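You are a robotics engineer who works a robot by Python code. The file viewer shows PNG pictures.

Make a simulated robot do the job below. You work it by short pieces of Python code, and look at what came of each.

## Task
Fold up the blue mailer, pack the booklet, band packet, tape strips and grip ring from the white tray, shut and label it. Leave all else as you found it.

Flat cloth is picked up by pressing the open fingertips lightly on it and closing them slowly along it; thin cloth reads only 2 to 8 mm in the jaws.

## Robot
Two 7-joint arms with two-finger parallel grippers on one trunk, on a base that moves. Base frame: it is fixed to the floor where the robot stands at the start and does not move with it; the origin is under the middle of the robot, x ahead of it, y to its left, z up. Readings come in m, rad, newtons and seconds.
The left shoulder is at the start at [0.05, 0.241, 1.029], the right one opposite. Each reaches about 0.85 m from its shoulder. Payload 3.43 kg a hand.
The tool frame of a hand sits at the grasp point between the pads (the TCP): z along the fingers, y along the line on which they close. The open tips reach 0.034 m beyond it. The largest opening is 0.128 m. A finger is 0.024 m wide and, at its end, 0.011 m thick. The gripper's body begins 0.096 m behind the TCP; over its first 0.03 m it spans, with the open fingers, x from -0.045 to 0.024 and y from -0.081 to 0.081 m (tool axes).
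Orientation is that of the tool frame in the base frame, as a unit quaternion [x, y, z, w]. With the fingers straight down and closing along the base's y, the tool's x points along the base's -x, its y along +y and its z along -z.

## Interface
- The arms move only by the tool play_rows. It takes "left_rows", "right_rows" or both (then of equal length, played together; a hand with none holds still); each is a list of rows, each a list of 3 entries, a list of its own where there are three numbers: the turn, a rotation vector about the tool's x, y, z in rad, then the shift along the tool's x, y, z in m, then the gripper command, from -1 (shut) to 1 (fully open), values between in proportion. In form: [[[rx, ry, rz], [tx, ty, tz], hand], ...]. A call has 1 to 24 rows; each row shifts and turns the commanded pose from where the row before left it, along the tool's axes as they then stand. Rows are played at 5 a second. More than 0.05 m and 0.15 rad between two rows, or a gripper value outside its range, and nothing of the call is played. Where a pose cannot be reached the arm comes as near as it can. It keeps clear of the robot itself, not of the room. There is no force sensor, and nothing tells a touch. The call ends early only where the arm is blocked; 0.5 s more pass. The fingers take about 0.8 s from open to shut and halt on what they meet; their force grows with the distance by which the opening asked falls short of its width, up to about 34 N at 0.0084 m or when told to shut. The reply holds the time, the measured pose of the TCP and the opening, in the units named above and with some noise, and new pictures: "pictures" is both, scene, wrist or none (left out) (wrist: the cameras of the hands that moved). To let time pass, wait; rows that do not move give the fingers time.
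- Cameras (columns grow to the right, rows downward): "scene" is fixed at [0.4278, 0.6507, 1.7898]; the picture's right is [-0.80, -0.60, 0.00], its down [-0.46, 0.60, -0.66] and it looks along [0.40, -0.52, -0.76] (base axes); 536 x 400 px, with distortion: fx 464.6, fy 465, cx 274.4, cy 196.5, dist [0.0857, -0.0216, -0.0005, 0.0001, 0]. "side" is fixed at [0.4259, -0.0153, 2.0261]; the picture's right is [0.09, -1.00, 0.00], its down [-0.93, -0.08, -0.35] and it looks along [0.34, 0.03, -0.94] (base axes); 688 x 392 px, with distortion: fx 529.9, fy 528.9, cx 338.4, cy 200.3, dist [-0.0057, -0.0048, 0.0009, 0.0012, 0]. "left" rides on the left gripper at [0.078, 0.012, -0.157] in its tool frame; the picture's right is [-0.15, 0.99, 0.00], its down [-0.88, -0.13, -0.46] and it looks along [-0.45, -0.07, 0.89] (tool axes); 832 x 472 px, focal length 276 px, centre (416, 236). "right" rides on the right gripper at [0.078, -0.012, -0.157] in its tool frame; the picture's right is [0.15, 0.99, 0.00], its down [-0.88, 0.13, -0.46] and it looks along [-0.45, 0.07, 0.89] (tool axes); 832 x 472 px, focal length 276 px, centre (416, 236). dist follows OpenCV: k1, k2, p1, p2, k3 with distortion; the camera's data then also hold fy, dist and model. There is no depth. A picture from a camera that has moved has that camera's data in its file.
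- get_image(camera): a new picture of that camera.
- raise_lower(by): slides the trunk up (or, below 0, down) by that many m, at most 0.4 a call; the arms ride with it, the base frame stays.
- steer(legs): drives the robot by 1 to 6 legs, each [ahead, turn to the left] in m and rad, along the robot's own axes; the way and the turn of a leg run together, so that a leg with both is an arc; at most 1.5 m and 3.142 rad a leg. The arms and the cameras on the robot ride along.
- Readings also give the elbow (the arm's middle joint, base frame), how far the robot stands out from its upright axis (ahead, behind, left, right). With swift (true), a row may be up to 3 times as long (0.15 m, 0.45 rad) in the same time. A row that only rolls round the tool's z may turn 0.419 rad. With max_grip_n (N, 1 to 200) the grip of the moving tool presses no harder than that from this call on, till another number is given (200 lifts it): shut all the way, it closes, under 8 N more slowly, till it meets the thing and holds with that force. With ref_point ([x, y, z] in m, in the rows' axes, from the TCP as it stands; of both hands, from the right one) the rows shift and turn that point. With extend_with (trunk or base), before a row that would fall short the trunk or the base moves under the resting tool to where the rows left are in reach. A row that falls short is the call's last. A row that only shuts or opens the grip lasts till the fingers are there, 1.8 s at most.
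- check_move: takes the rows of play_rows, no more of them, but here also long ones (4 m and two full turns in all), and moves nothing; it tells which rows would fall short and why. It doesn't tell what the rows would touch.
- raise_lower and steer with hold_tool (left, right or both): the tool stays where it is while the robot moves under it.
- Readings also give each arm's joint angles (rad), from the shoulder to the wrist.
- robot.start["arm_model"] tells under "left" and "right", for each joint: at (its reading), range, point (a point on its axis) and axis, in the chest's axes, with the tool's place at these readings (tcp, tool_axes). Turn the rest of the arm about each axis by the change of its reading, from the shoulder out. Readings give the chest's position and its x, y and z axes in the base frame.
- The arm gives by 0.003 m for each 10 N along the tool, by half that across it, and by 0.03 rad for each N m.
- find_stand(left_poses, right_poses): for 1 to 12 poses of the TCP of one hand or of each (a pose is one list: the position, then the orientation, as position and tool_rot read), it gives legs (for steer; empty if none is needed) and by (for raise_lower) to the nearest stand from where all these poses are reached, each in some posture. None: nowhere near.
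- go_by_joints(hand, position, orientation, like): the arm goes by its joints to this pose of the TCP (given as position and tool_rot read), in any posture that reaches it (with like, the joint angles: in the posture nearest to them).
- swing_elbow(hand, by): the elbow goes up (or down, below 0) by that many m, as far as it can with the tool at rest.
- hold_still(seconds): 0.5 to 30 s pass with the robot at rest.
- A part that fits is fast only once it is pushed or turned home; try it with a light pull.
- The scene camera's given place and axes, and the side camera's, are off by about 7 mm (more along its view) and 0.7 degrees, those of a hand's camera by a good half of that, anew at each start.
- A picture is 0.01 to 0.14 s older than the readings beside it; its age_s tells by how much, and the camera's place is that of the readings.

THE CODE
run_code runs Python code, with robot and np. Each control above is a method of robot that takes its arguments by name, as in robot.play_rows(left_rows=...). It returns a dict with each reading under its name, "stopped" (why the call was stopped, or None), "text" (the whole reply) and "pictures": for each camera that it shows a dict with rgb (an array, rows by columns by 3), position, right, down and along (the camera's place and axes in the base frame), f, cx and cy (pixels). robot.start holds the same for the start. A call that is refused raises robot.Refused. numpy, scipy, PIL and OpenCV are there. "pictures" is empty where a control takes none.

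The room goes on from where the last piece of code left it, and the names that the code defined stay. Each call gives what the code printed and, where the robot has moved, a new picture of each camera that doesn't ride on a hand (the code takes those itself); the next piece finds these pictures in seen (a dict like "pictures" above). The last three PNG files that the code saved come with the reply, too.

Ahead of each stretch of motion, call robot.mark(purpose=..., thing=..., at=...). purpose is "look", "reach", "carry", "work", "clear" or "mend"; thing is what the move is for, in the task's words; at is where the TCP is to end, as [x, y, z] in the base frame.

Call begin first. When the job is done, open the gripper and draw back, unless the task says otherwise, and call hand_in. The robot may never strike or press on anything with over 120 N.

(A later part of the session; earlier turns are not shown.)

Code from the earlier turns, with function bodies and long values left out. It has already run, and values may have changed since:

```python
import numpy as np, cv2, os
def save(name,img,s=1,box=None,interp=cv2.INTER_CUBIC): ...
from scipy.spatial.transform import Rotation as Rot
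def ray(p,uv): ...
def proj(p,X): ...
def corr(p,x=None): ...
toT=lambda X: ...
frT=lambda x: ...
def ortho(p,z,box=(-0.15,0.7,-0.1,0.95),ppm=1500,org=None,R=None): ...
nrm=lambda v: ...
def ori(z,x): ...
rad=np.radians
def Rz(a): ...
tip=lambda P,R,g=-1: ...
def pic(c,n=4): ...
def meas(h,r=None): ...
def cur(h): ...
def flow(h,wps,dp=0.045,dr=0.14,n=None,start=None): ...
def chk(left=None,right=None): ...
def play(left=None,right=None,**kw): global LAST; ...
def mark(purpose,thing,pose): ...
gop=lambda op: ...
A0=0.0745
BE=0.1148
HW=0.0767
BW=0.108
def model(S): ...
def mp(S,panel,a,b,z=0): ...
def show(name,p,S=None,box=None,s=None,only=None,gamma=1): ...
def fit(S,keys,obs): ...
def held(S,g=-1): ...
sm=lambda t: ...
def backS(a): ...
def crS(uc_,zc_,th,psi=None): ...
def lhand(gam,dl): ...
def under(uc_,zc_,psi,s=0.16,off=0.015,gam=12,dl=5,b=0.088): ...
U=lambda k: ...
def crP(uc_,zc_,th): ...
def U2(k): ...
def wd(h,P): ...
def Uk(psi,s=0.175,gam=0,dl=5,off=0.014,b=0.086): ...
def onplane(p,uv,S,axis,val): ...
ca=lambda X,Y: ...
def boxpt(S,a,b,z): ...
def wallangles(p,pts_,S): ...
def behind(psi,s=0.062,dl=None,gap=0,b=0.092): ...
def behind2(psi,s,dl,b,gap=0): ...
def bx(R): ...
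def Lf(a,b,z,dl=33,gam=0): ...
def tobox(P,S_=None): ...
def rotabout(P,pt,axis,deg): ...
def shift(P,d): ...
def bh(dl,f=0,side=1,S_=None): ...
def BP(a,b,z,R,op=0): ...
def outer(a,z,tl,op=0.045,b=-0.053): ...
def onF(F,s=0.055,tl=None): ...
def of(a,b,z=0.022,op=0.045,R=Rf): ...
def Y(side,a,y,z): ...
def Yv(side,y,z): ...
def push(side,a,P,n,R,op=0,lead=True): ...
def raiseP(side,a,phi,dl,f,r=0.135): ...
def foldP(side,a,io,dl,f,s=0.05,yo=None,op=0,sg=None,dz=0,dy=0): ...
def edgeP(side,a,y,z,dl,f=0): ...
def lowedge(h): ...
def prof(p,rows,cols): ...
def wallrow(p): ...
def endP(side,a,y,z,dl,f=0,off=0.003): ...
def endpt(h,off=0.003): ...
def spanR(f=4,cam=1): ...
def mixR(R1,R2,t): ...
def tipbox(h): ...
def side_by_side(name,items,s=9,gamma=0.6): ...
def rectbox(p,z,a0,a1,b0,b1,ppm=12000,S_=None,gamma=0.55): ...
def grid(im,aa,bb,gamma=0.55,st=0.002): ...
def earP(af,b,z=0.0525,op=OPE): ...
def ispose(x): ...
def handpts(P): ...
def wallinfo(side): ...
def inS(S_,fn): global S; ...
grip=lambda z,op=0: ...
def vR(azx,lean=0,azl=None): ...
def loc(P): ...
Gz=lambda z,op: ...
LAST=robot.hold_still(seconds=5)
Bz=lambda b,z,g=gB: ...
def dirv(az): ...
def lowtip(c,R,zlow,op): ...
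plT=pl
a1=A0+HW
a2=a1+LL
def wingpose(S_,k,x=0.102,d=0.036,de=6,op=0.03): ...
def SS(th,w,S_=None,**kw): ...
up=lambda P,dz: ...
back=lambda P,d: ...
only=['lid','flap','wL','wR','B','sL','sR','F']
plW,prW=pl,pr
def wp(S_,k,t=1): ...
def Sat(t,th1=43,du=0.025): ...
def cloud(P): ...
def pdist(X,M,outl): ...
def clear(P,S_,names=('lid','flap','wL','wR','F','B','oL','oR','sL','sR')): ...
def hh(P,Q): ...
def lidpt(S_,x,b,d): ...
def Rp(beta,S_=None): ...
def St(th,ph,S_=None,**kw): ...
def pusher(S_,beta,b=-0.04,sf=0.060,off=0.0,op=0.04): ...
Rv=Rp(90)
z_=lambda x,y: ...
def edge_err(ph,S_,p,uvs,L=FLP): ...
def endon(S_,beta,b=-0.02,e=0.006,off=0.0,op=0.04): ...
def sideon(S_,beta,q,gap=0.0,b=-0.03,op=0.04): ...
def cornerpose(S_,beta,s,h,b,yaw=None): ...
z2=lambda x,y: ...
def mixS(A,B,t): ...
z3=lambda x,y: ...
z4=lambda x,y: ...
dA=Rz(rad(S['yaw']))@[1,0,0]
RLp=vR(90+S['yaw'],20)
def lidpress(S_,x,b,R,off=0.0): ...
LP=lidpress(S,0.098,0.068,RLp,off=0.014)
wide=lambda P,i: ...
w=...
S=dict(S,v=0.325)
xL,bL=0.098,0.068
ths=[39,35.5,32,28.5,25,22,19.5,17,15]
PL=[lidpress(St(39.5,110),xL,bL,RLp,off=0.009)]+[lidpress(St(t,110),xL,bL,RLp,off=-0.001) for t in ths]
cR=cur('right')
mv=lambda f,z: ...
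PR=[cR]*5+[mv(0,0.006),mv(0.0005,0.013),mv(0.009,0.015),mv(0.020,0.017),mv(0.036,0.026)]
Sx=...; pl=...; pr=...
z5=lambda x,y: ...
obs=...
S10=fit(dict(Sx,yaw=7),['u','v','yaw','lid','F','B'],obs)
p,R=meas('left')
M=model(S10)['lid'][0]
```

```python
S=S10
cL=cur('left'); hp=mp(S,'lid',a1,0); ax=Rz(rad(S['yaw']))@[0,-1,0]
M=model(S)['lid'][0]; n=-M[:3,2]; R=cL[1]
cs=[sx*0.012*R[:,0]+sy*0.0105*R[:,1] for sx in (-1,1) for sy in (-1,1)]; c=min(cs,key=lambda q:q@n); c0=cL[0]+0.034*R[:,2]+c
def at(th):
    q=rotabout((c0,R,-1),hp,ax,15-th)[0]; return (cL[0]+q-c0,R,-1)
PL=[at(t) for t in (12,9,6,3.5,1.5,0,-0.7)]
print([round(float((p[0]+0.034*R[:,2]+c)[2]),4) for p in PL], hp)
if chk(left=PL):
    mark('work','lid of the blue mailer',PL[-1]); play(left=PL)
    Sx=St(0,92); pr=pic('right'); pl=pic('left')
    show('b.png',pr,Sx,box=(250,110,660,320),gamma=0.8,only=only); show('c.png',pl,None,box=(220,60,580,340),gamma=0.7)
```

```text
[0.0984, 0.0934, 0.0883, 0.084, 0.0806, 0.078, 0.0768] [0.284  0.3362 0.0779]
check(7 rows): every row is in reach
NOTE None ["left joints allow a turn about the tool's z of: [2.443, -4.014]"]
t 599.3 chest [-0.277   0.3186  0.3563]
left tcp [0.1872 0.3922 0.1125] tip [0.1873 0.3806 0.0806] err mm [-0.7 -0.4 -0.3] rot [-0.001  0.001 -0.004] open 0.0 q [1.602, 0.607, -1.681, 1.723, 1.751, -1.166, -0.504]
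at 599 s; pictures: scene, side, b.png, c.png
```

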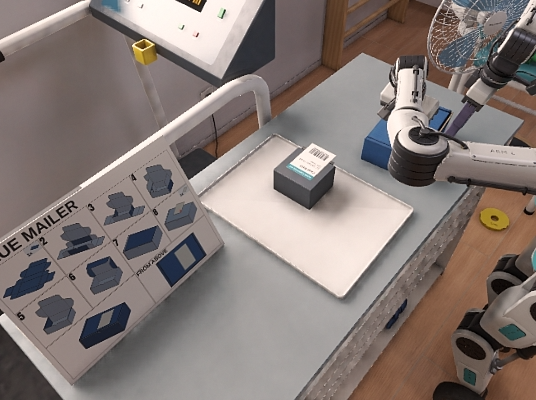

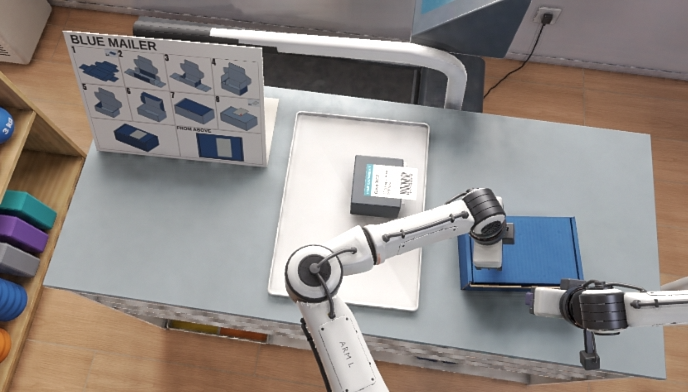

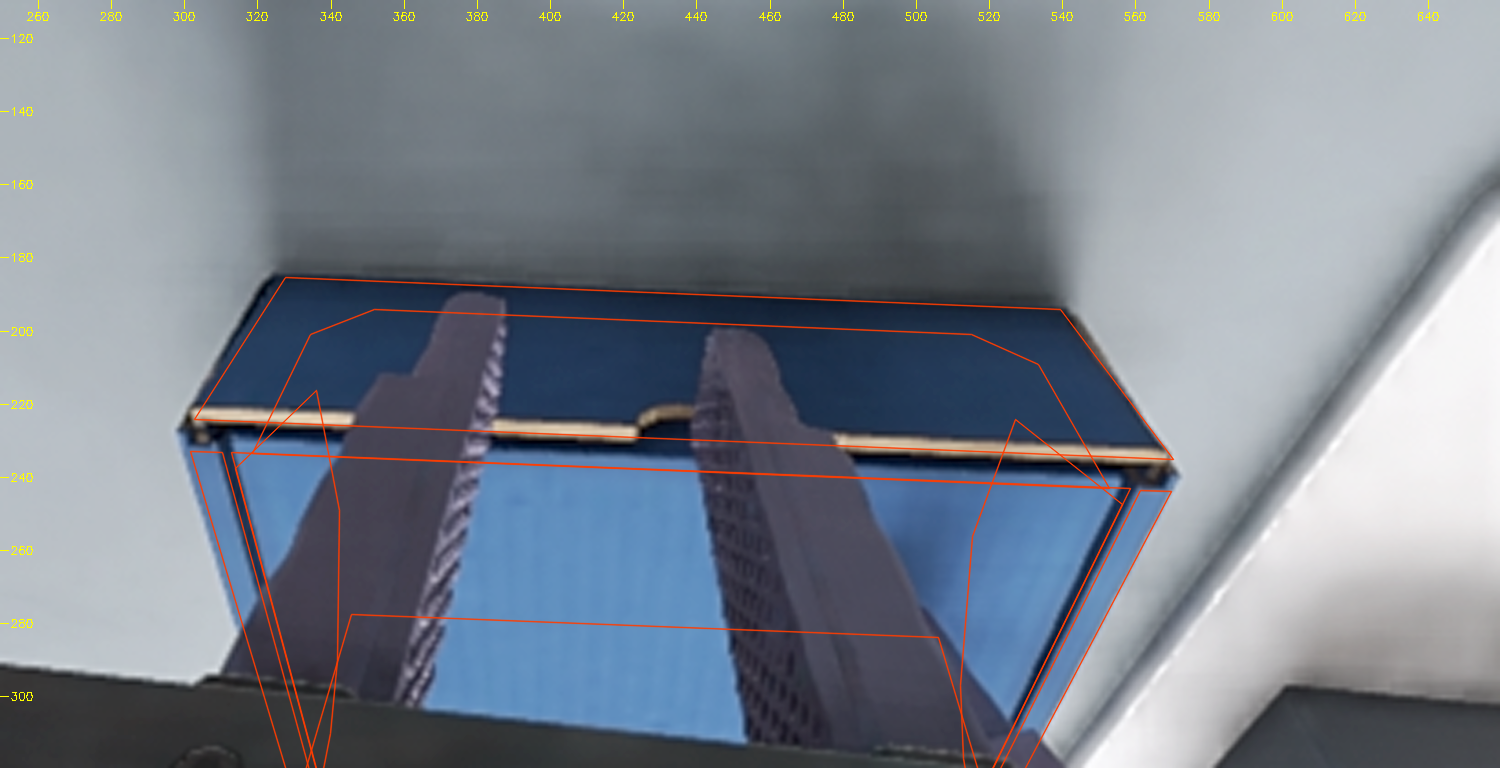

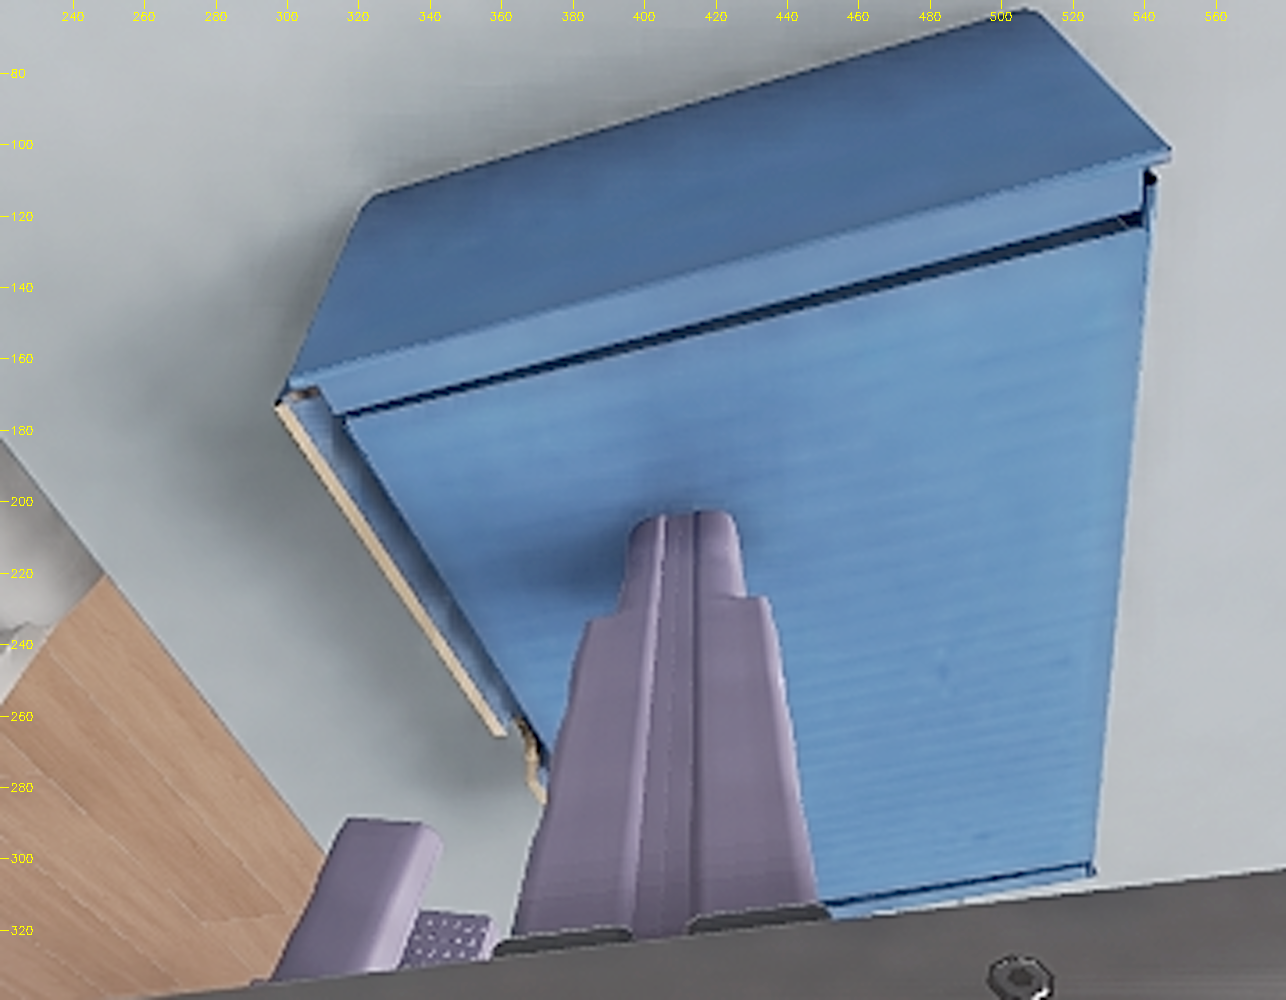

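```python
r=robot.hold_still(seconds=12)
ps=pic('side',8); pc_=pic('scene',8)
box=(0.25,0.40,0.54,0.72)
ims=[ortho(corr(p),0.0805,box=box,ppm=4000) for p in (plW,plT,ps)]
save('a.png',np.hstack(ims[:2])); save('b.png',ims[2])
show('c.png',plW,None,box=(390,0,550,110),gamma=1.5)
```

```text
at 611 s; pictures: scene, side, a.png, b.png, c.png
```

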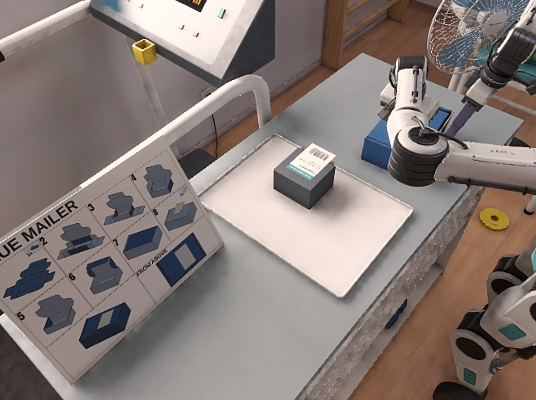

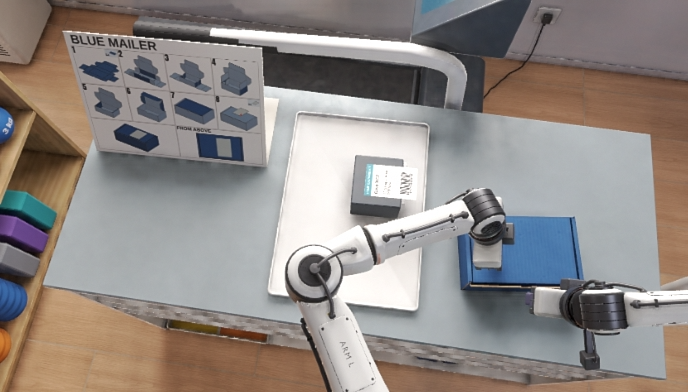

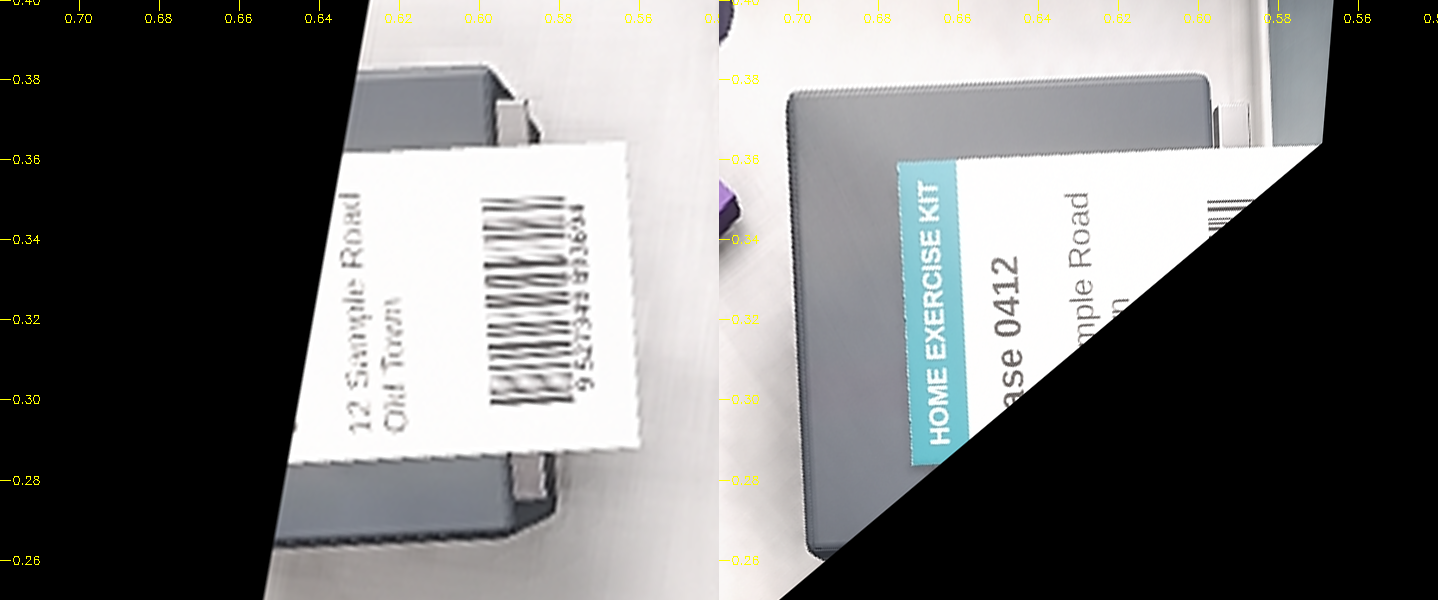

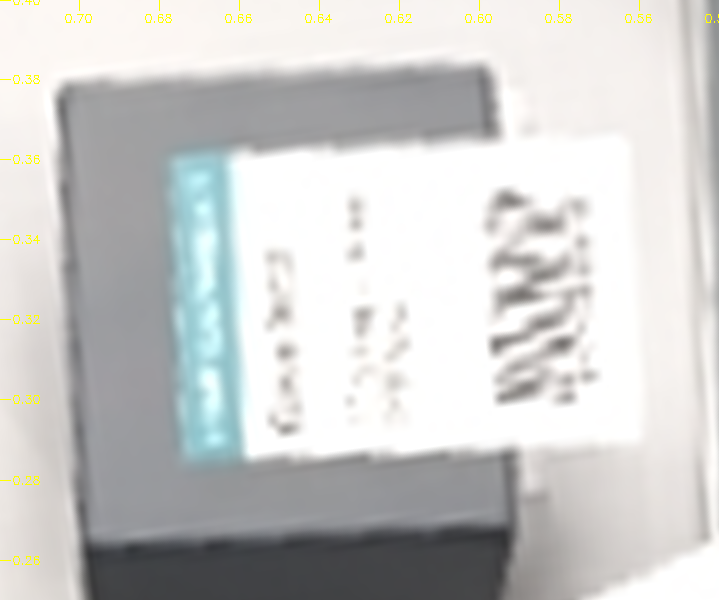

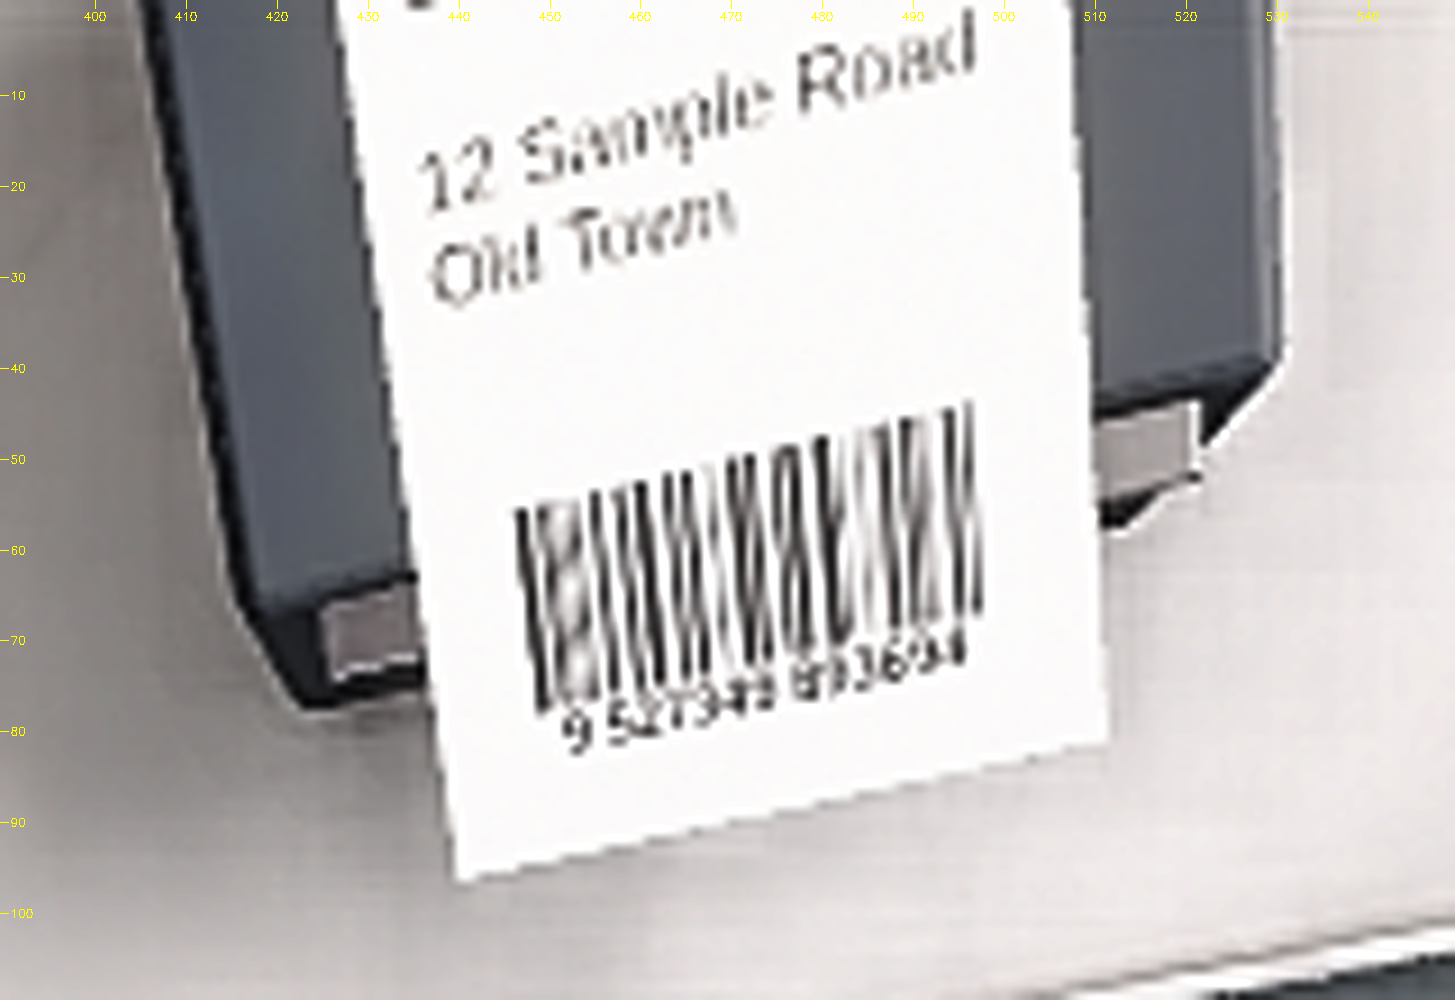

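```python
ps=pic('side',16); pc_=pic('scene',16)
show('a.png',ps,None,box=(85,90,275,172),gamma=0.8); show('b.png',pc_,None,box=(40,170,230,370),gamma=0.7)
```

```text
at 611 s; pictures: a.png, b.png
```

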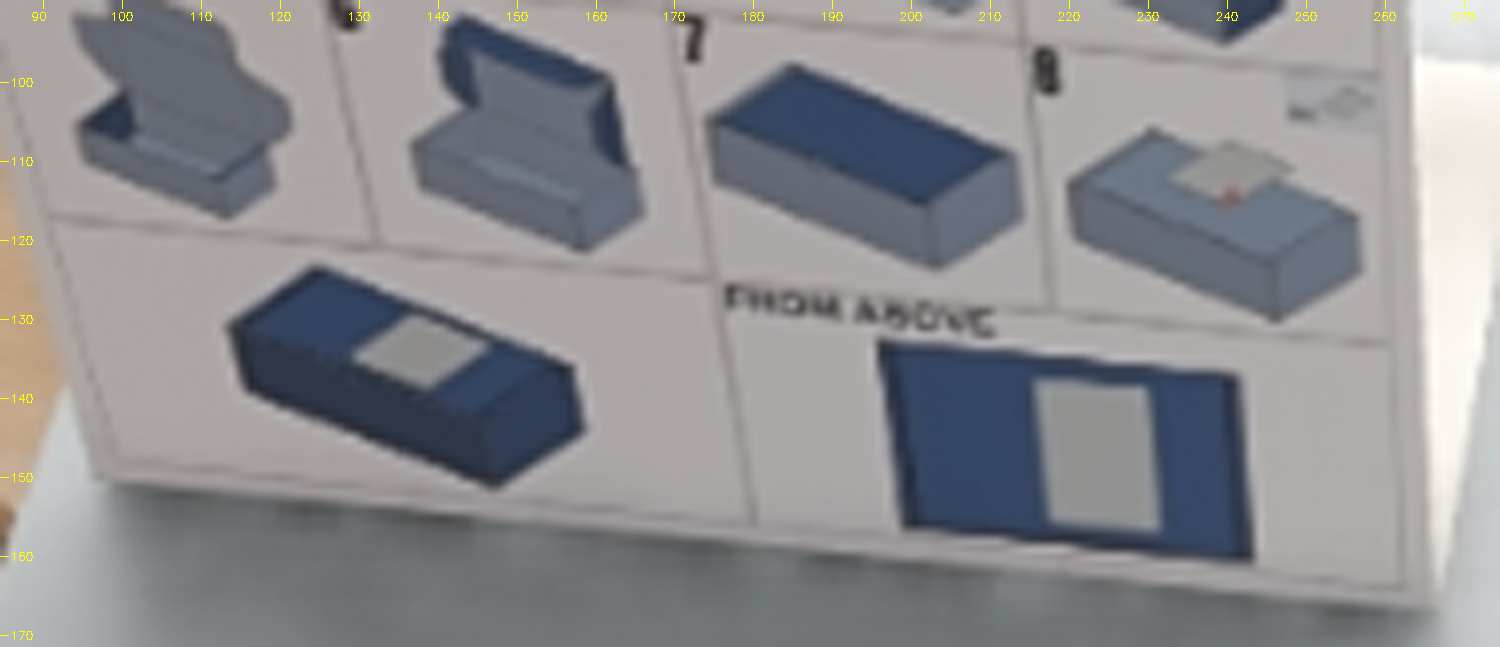

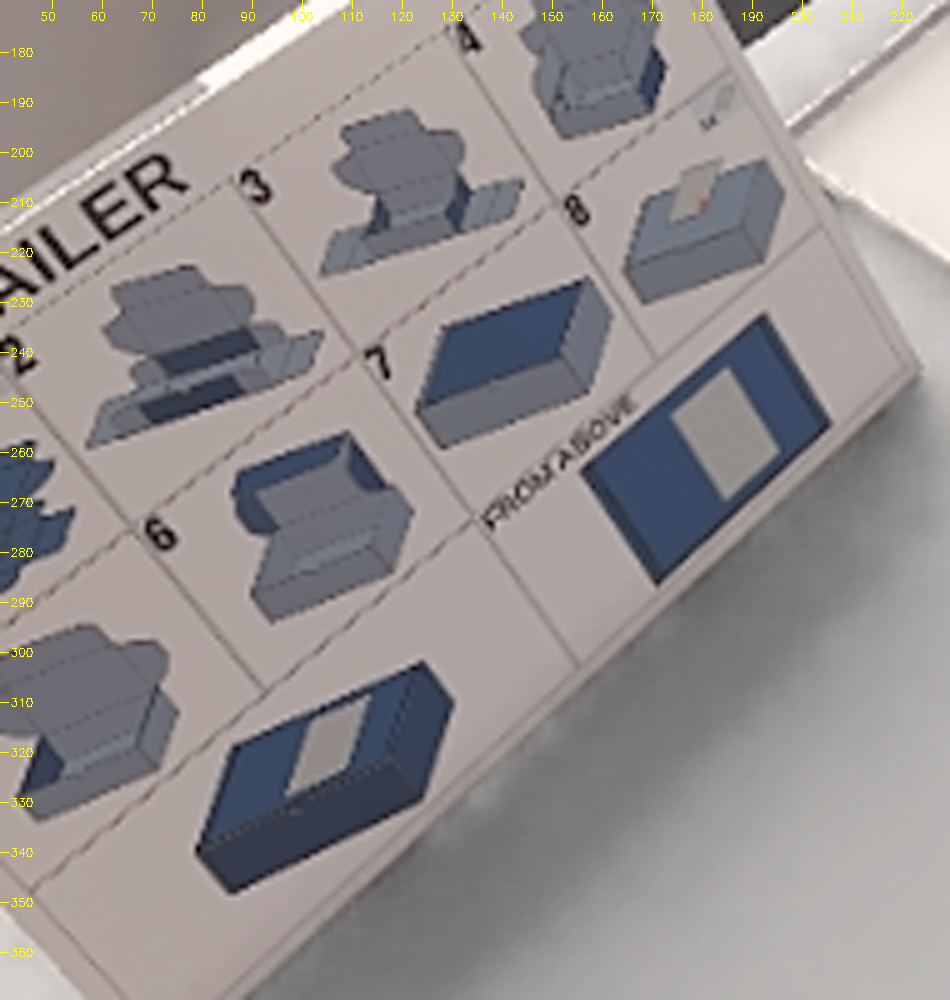

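```python
LC=np.array([0.2878,0.5602,0.0805]); lyaw=2.6; eu=dirv(lyaw); ev=dirv(lyaw+90)
eu=np.r_[eu[:2],0]; ev=np.r_[ev[:2],0]
def Rlab(yaw,pitch,roll=0):
    d=np.r_[dirv(yaw)[:2],0]; l=np.r_[dirv(yaw+90)[:2],0]
    R=ori(d*np.cos(rad(pitch))-[0,0,np.sin(rad(pitch))],l)
    return R@Rot.from_rotvec([0,0,rad(roll)]).as_matrix()
RL=Rlab(lyaw,7); gl=gop(0.03)
labp=lambda din,t,dz,g=gl,R=RL:tip(LC+din*eu+t*ev+[0,0,dz],R,g)
cL=cur('left')
w=[shift(cL,[0,0.004,0.03]),tip([0.20,0.45,0.15],mixR(RLp,RL,0.3),gl),tip([0.225,0.54,0.135],mixR(RLp,RL,0.75),gl),labp(-0.035,0.006,0.008),labp(-0.012,0.006,0.003)]
PL=flow('left',w,dp=0.035)
Sc=St(-1,92)
print([clear(p,Sc) for p in PL],[round(float(cloud(p)[:,2].min()),3) for p in PL],[round(float(wd('left',p)),3) for p in PL])
RP=Rlab(S['yaw']-90,12)
test=[labp(0.03,0.007,0.0),labp(0.03,-0.06,0.05),tip(boxpt(S,-0.049,0.08,0.14),mixR(RL,RP,0.6),-1),tip(boxpt(S,-0.049,-0.012,0.095),RP,-1)]
ok=chk(left=PL+test)
```

```text
['lid 31', 'lid 45', 'sL 53', 'oL 58', 'oL 60', 'sL 62', 'sL 67', 'sL 75', 'sL 83', 'sL 89', 'oL 81', 'sL 70', 'oL 67'] [0.108, 0.123, 0.133, 0.137, 0.135, 0.132, 0.127, 0.121, 0.114, 0.104, 0.066, 0.031, 0.019] [0.423, 0.393, 0.361, 0.331, 0.302, 0.277, 0.256, 0.243, 0.238, 0.246, 0.274, 0.312, 0.342]
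check(17 rows): every row is in reach
at 611 s; pictures: scene, side
```

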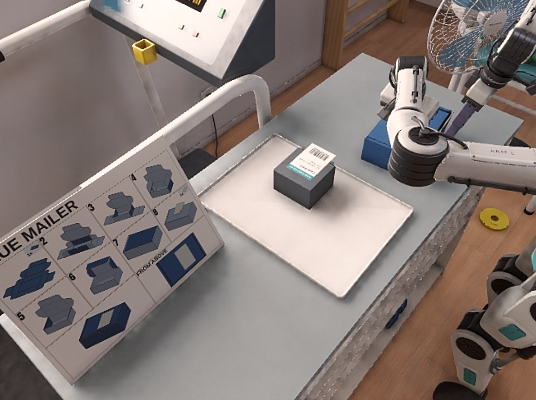

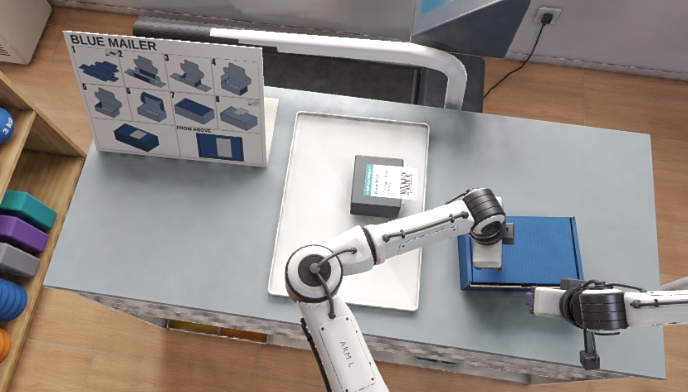

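```python
w=[shift(cL,[0.002,0.004,0.03]),tip([0.23,0.45,0.145],mixR(RLp,RL,0.3),gl),tip([0.252,0.535,0.125],mixR(RLp,RL,0.72),gl),labp(-0.028,0.004,0.016,R=mixR(RLp,RL,0.94))]
PL=flow('left',w,dp=0.035)
print([round(float(wd('left',p)),3) for p in PL],[round(float(cloud(p)[:,2].min()),3) for p in PL])
if chk(left=PL):
    mark('reach','label',labp(0.032,0.007,0.002)); play(left=PL)
    print('elbow',toT(LAST['left_elbow']))
    pl=pic('left'); pr=pic('right')
    show('c.png',pl,None,gamma=1.0); show('b.png',pr,Sc,box=(250,110,660,320),gamma=0.8,only=only)
```

```text
[0.424, 0.4, 0.378, 0.353, 0.326, 0.301, 0.282, 0.271, 0.271, 0.283, 0.308] [0.109, 0.122, 0.13, 0.131, 0.129, 0.123, 0.115, 0.107, 0.098, 0.077, 0.044]
check(11 rows): every row is in reach
NOTE None ["left joints allow a turn about the tool's z of: [3.665, -4.538]"]
t 613.9 chest [-0.2767  0.3196  0.3544]
left tcp [0.2259 0.5618 0.1042] tip [0.2591 0.5627 0.0972] err mm [-0.5 -0.3  0.7] rot [ 0.002 -0.002  0.002] open 0.03 q [1.265, 0.99, -2.053, 2.229, -0.506, -1.36, 0.424]
elbow [-0.0662  0.8136  0.2902]
at 614 s; pictures: scene, side, c.png, b.png
```

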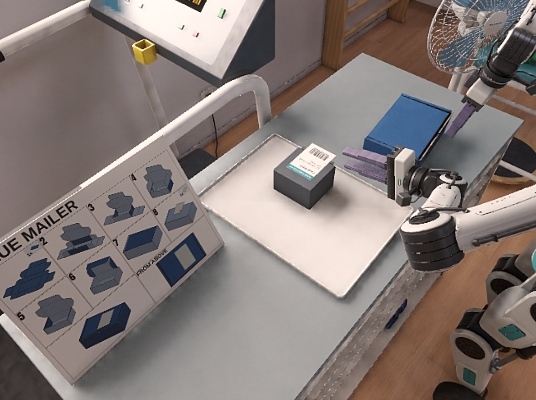

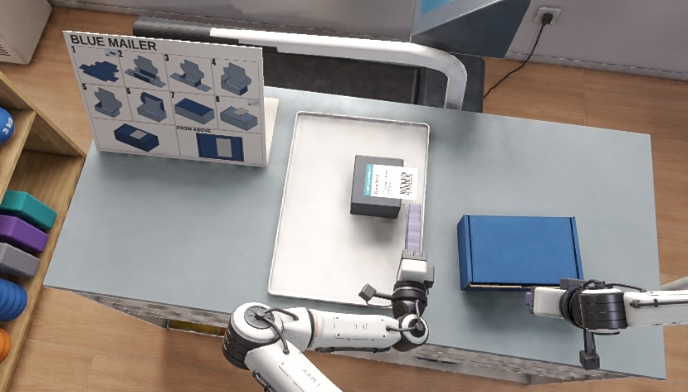

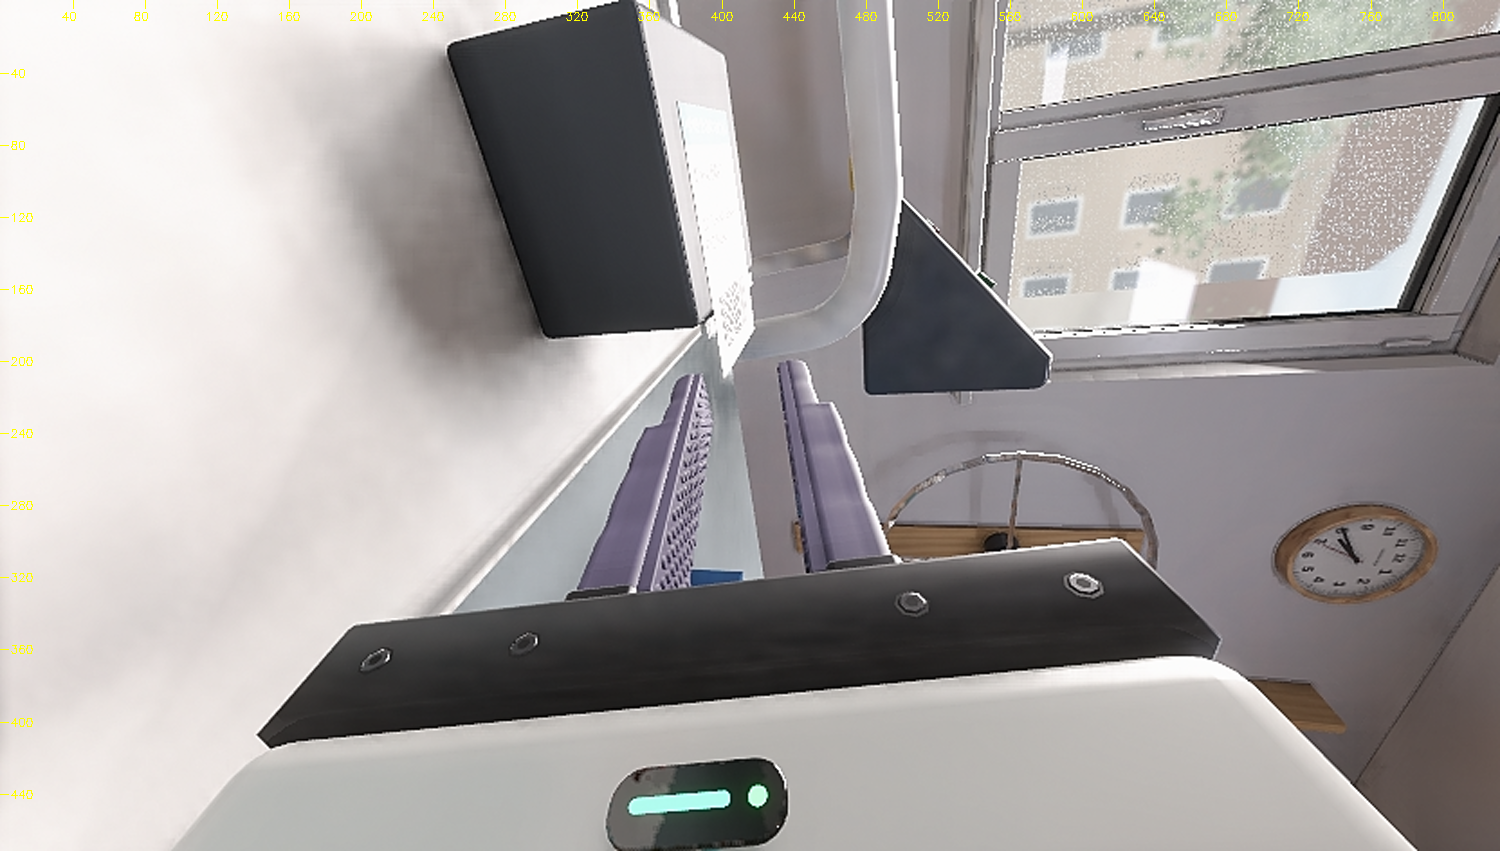

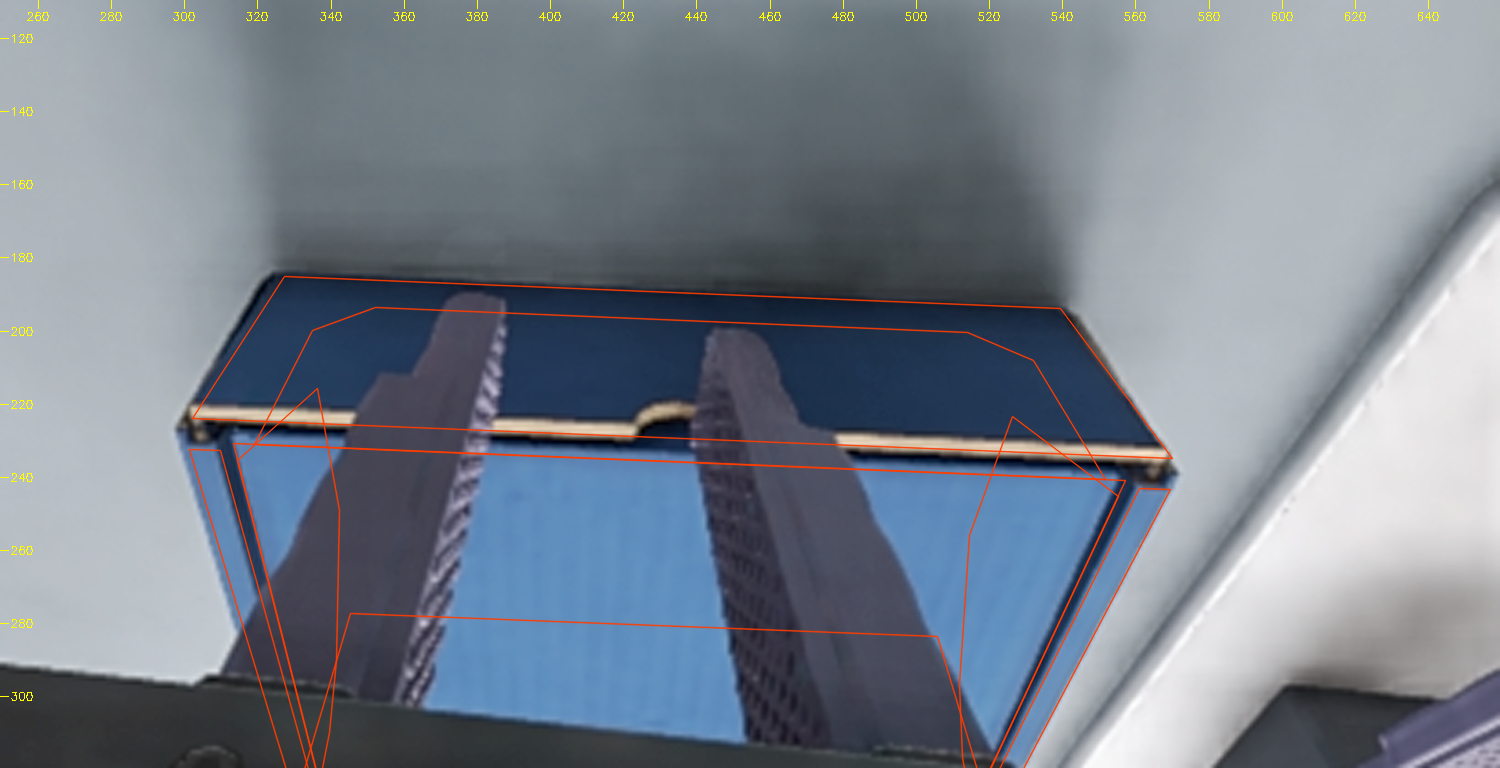

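```python
plL=pl; pcL=corr(pl); k=1500/832
cs={'FR':LC,'BR':LC+0.076*eu,'FL':LC+0.112*ev,'BL':LC+0.076*eu+0.112*ev}
for n,P in cs.items(): print(n,P.round(4),proj(pcL,frT(P))[0].round(1))
show('c.png',pl,None,box=(340,30,460,240),gamma=2.0)
```

```text
FR [0.2878 0.5602 0.0805] [404.5 210.9]
BR [0.3637 0.5636 0.0805] [420.1 182.8]
FL [0.2827 0.6721 0.0805] [378.6  61.2]
BL [0.3586 0.6755 0.0805] [404.   65.5]
at 614 s; pictures: c.png
```

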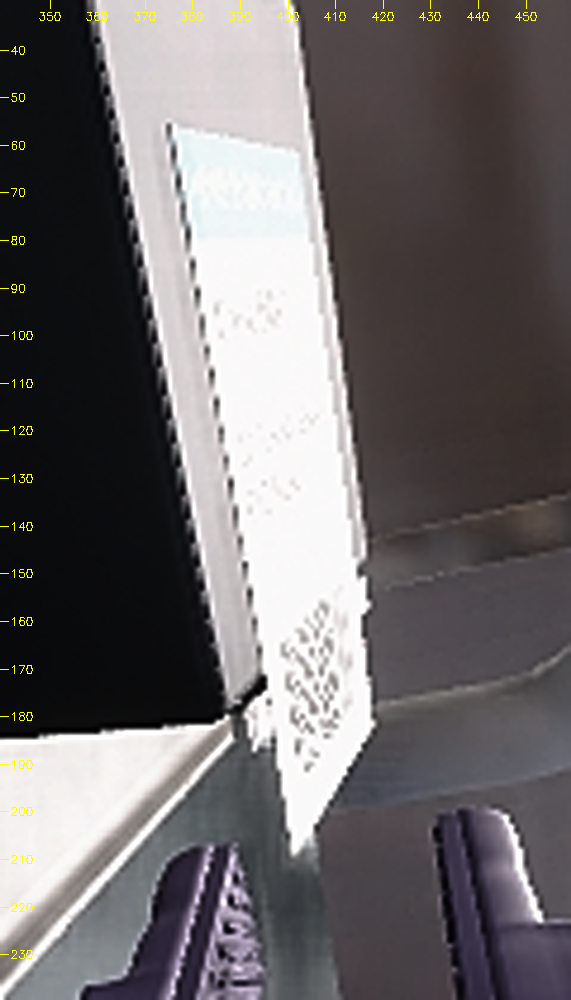

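```python
def tri2(items):
    A=np.zeros((3,3));b=np.zeros(3)
    for p,uv in items:
        pc=corr(p); d=nrm(ray(pc,np.array(uv,float))); Q=np.eye(3)-np.outer(d,d); A+=Q; b+=Q@pc['position']
    X=np.linalg.solve(A,b); return toT(X),[float(np.abs(proj(corr(p),X)[0]-uv).max().round(1)) for p,uv in items]
LK={}
for n,it in {'FR':[(plL,(401.3,209.7)),(plW,(439.6,96.5))],'BR':[(plL,(418.3,181.3)),(plW,(511.8,81))],'FL':[(plL,(375.8,55.7)),(plT,(600/k,22/k))],'BL':[(plL,(402.5,61)),(plT,(494/k,266/k))]}.items():
    LK[n],e=tri2(it); print(n,LK[n].round(4),e)
print(np.linalg.norm(LK['FL']-LK['FR']),np.linalg.norm(LK['BR']-LK['FR']),np.linalg.norm(LK['BL']-LK['FL']))
print(tri2([(plL,(393,187)),(plW,(426.5,74.5))]))
```

```text
FR [0.2881 0.5609 0.0776] [0.5, 0.4]
BR [0.3658 0.5644 0.0781] [0.5, 0.6]
FL [0.2834 0.6736 0.0793] [3.3, 4.6]
BL [0.3589 0.6775 0.08  ] [2.2, 3.5]
0.11286542379594518 0.07777264215321976 0.07561159677917954
(array([0.2763, 0.5847, 0.0774]), [0.9, 0.7])
at 614 s; pictures: none, as the robot has not moved
```

```python
LC=np.array([0.2882,0.5609,0.078])
GL=labp(0.031,0.0072,0.003)
PL=flow('left',[labp(-0.012,0.006,0.004),labp(0.005,0.007,0.003),GL],dp=0.016)
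print([round(float(cloud(p)[:,2].min()),3) for p in PL])
if chk(left=PL):
    play(left=PL)
    pl=pic('left'); show('c.png',pl,None,box=(300,0,520,280),gamma=1.6)
```

```text
[0.028, 0.017, 0.016, 0.016, 0.016]
check(5 rows): every row is in reach
NOTE None ["left joints allow a turn about the tool's z of: [3.84, -4.538]"]
t 615.3 chest [-0.2759  0.3184  0.3562]
left tcp [0.2868 0.5693 0.0845] tip [0.3205 0.5708 0.0803] err mm [ 1.7  1.3 -0.6] rot [ 0.004  0.001 -0.   ] open 0.03 q [1.232, 0.873, -2.023, 1.955, -0.565, -1.281, 0.525]
at 615 s; pictures: scene, side, c.png
```

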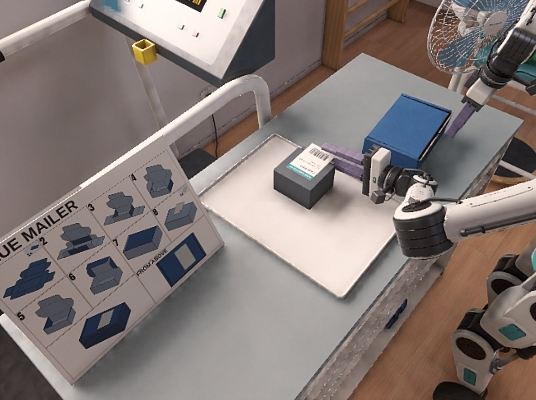

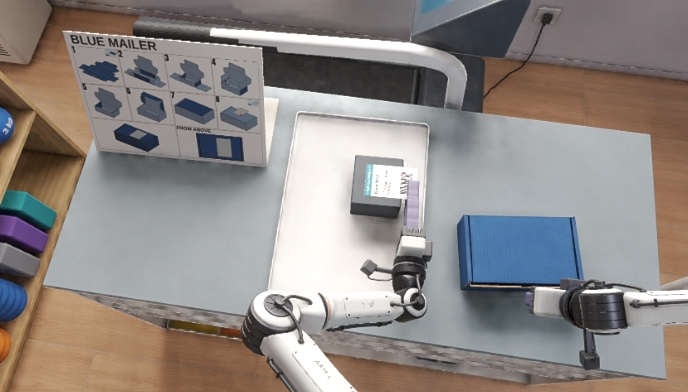

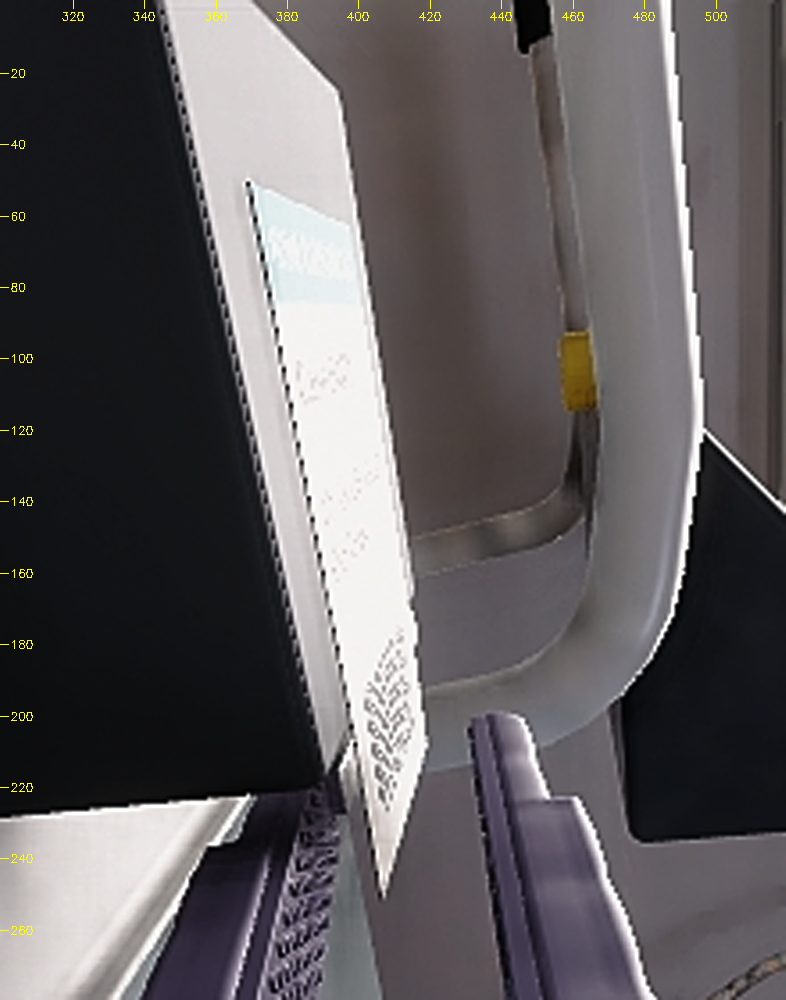

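```python
play(left=[(GL[0],GL[1],-1)],max_grip_n=20)
pl=pic('left'); ps=pic('side'); show('c.png',pl,None,box=(300,0,520,280),gamma=1.6); show('a.png',ps,None,box=(330,130,450,250),gamma=1.0)
```

```text
NOTE None ["left joints allow a turn about the tool's z of: [3.84, -4.538]"]
t 616.9 chest [-0.276   0.3183  0.3562]
left tcp [0.2871 0.5697 0.0848] tip [0.3208 0.5712 0.0807] err mm [ 2.   1.7 -0.3] rot [ 0.003 -0.002  0.001] open 0.0002 q [1.23, 0.874, -2.021, 1.955, -0.569, -1.281, 0.527]
at 617 s; pictures: scene, side, c.png, a.png
```

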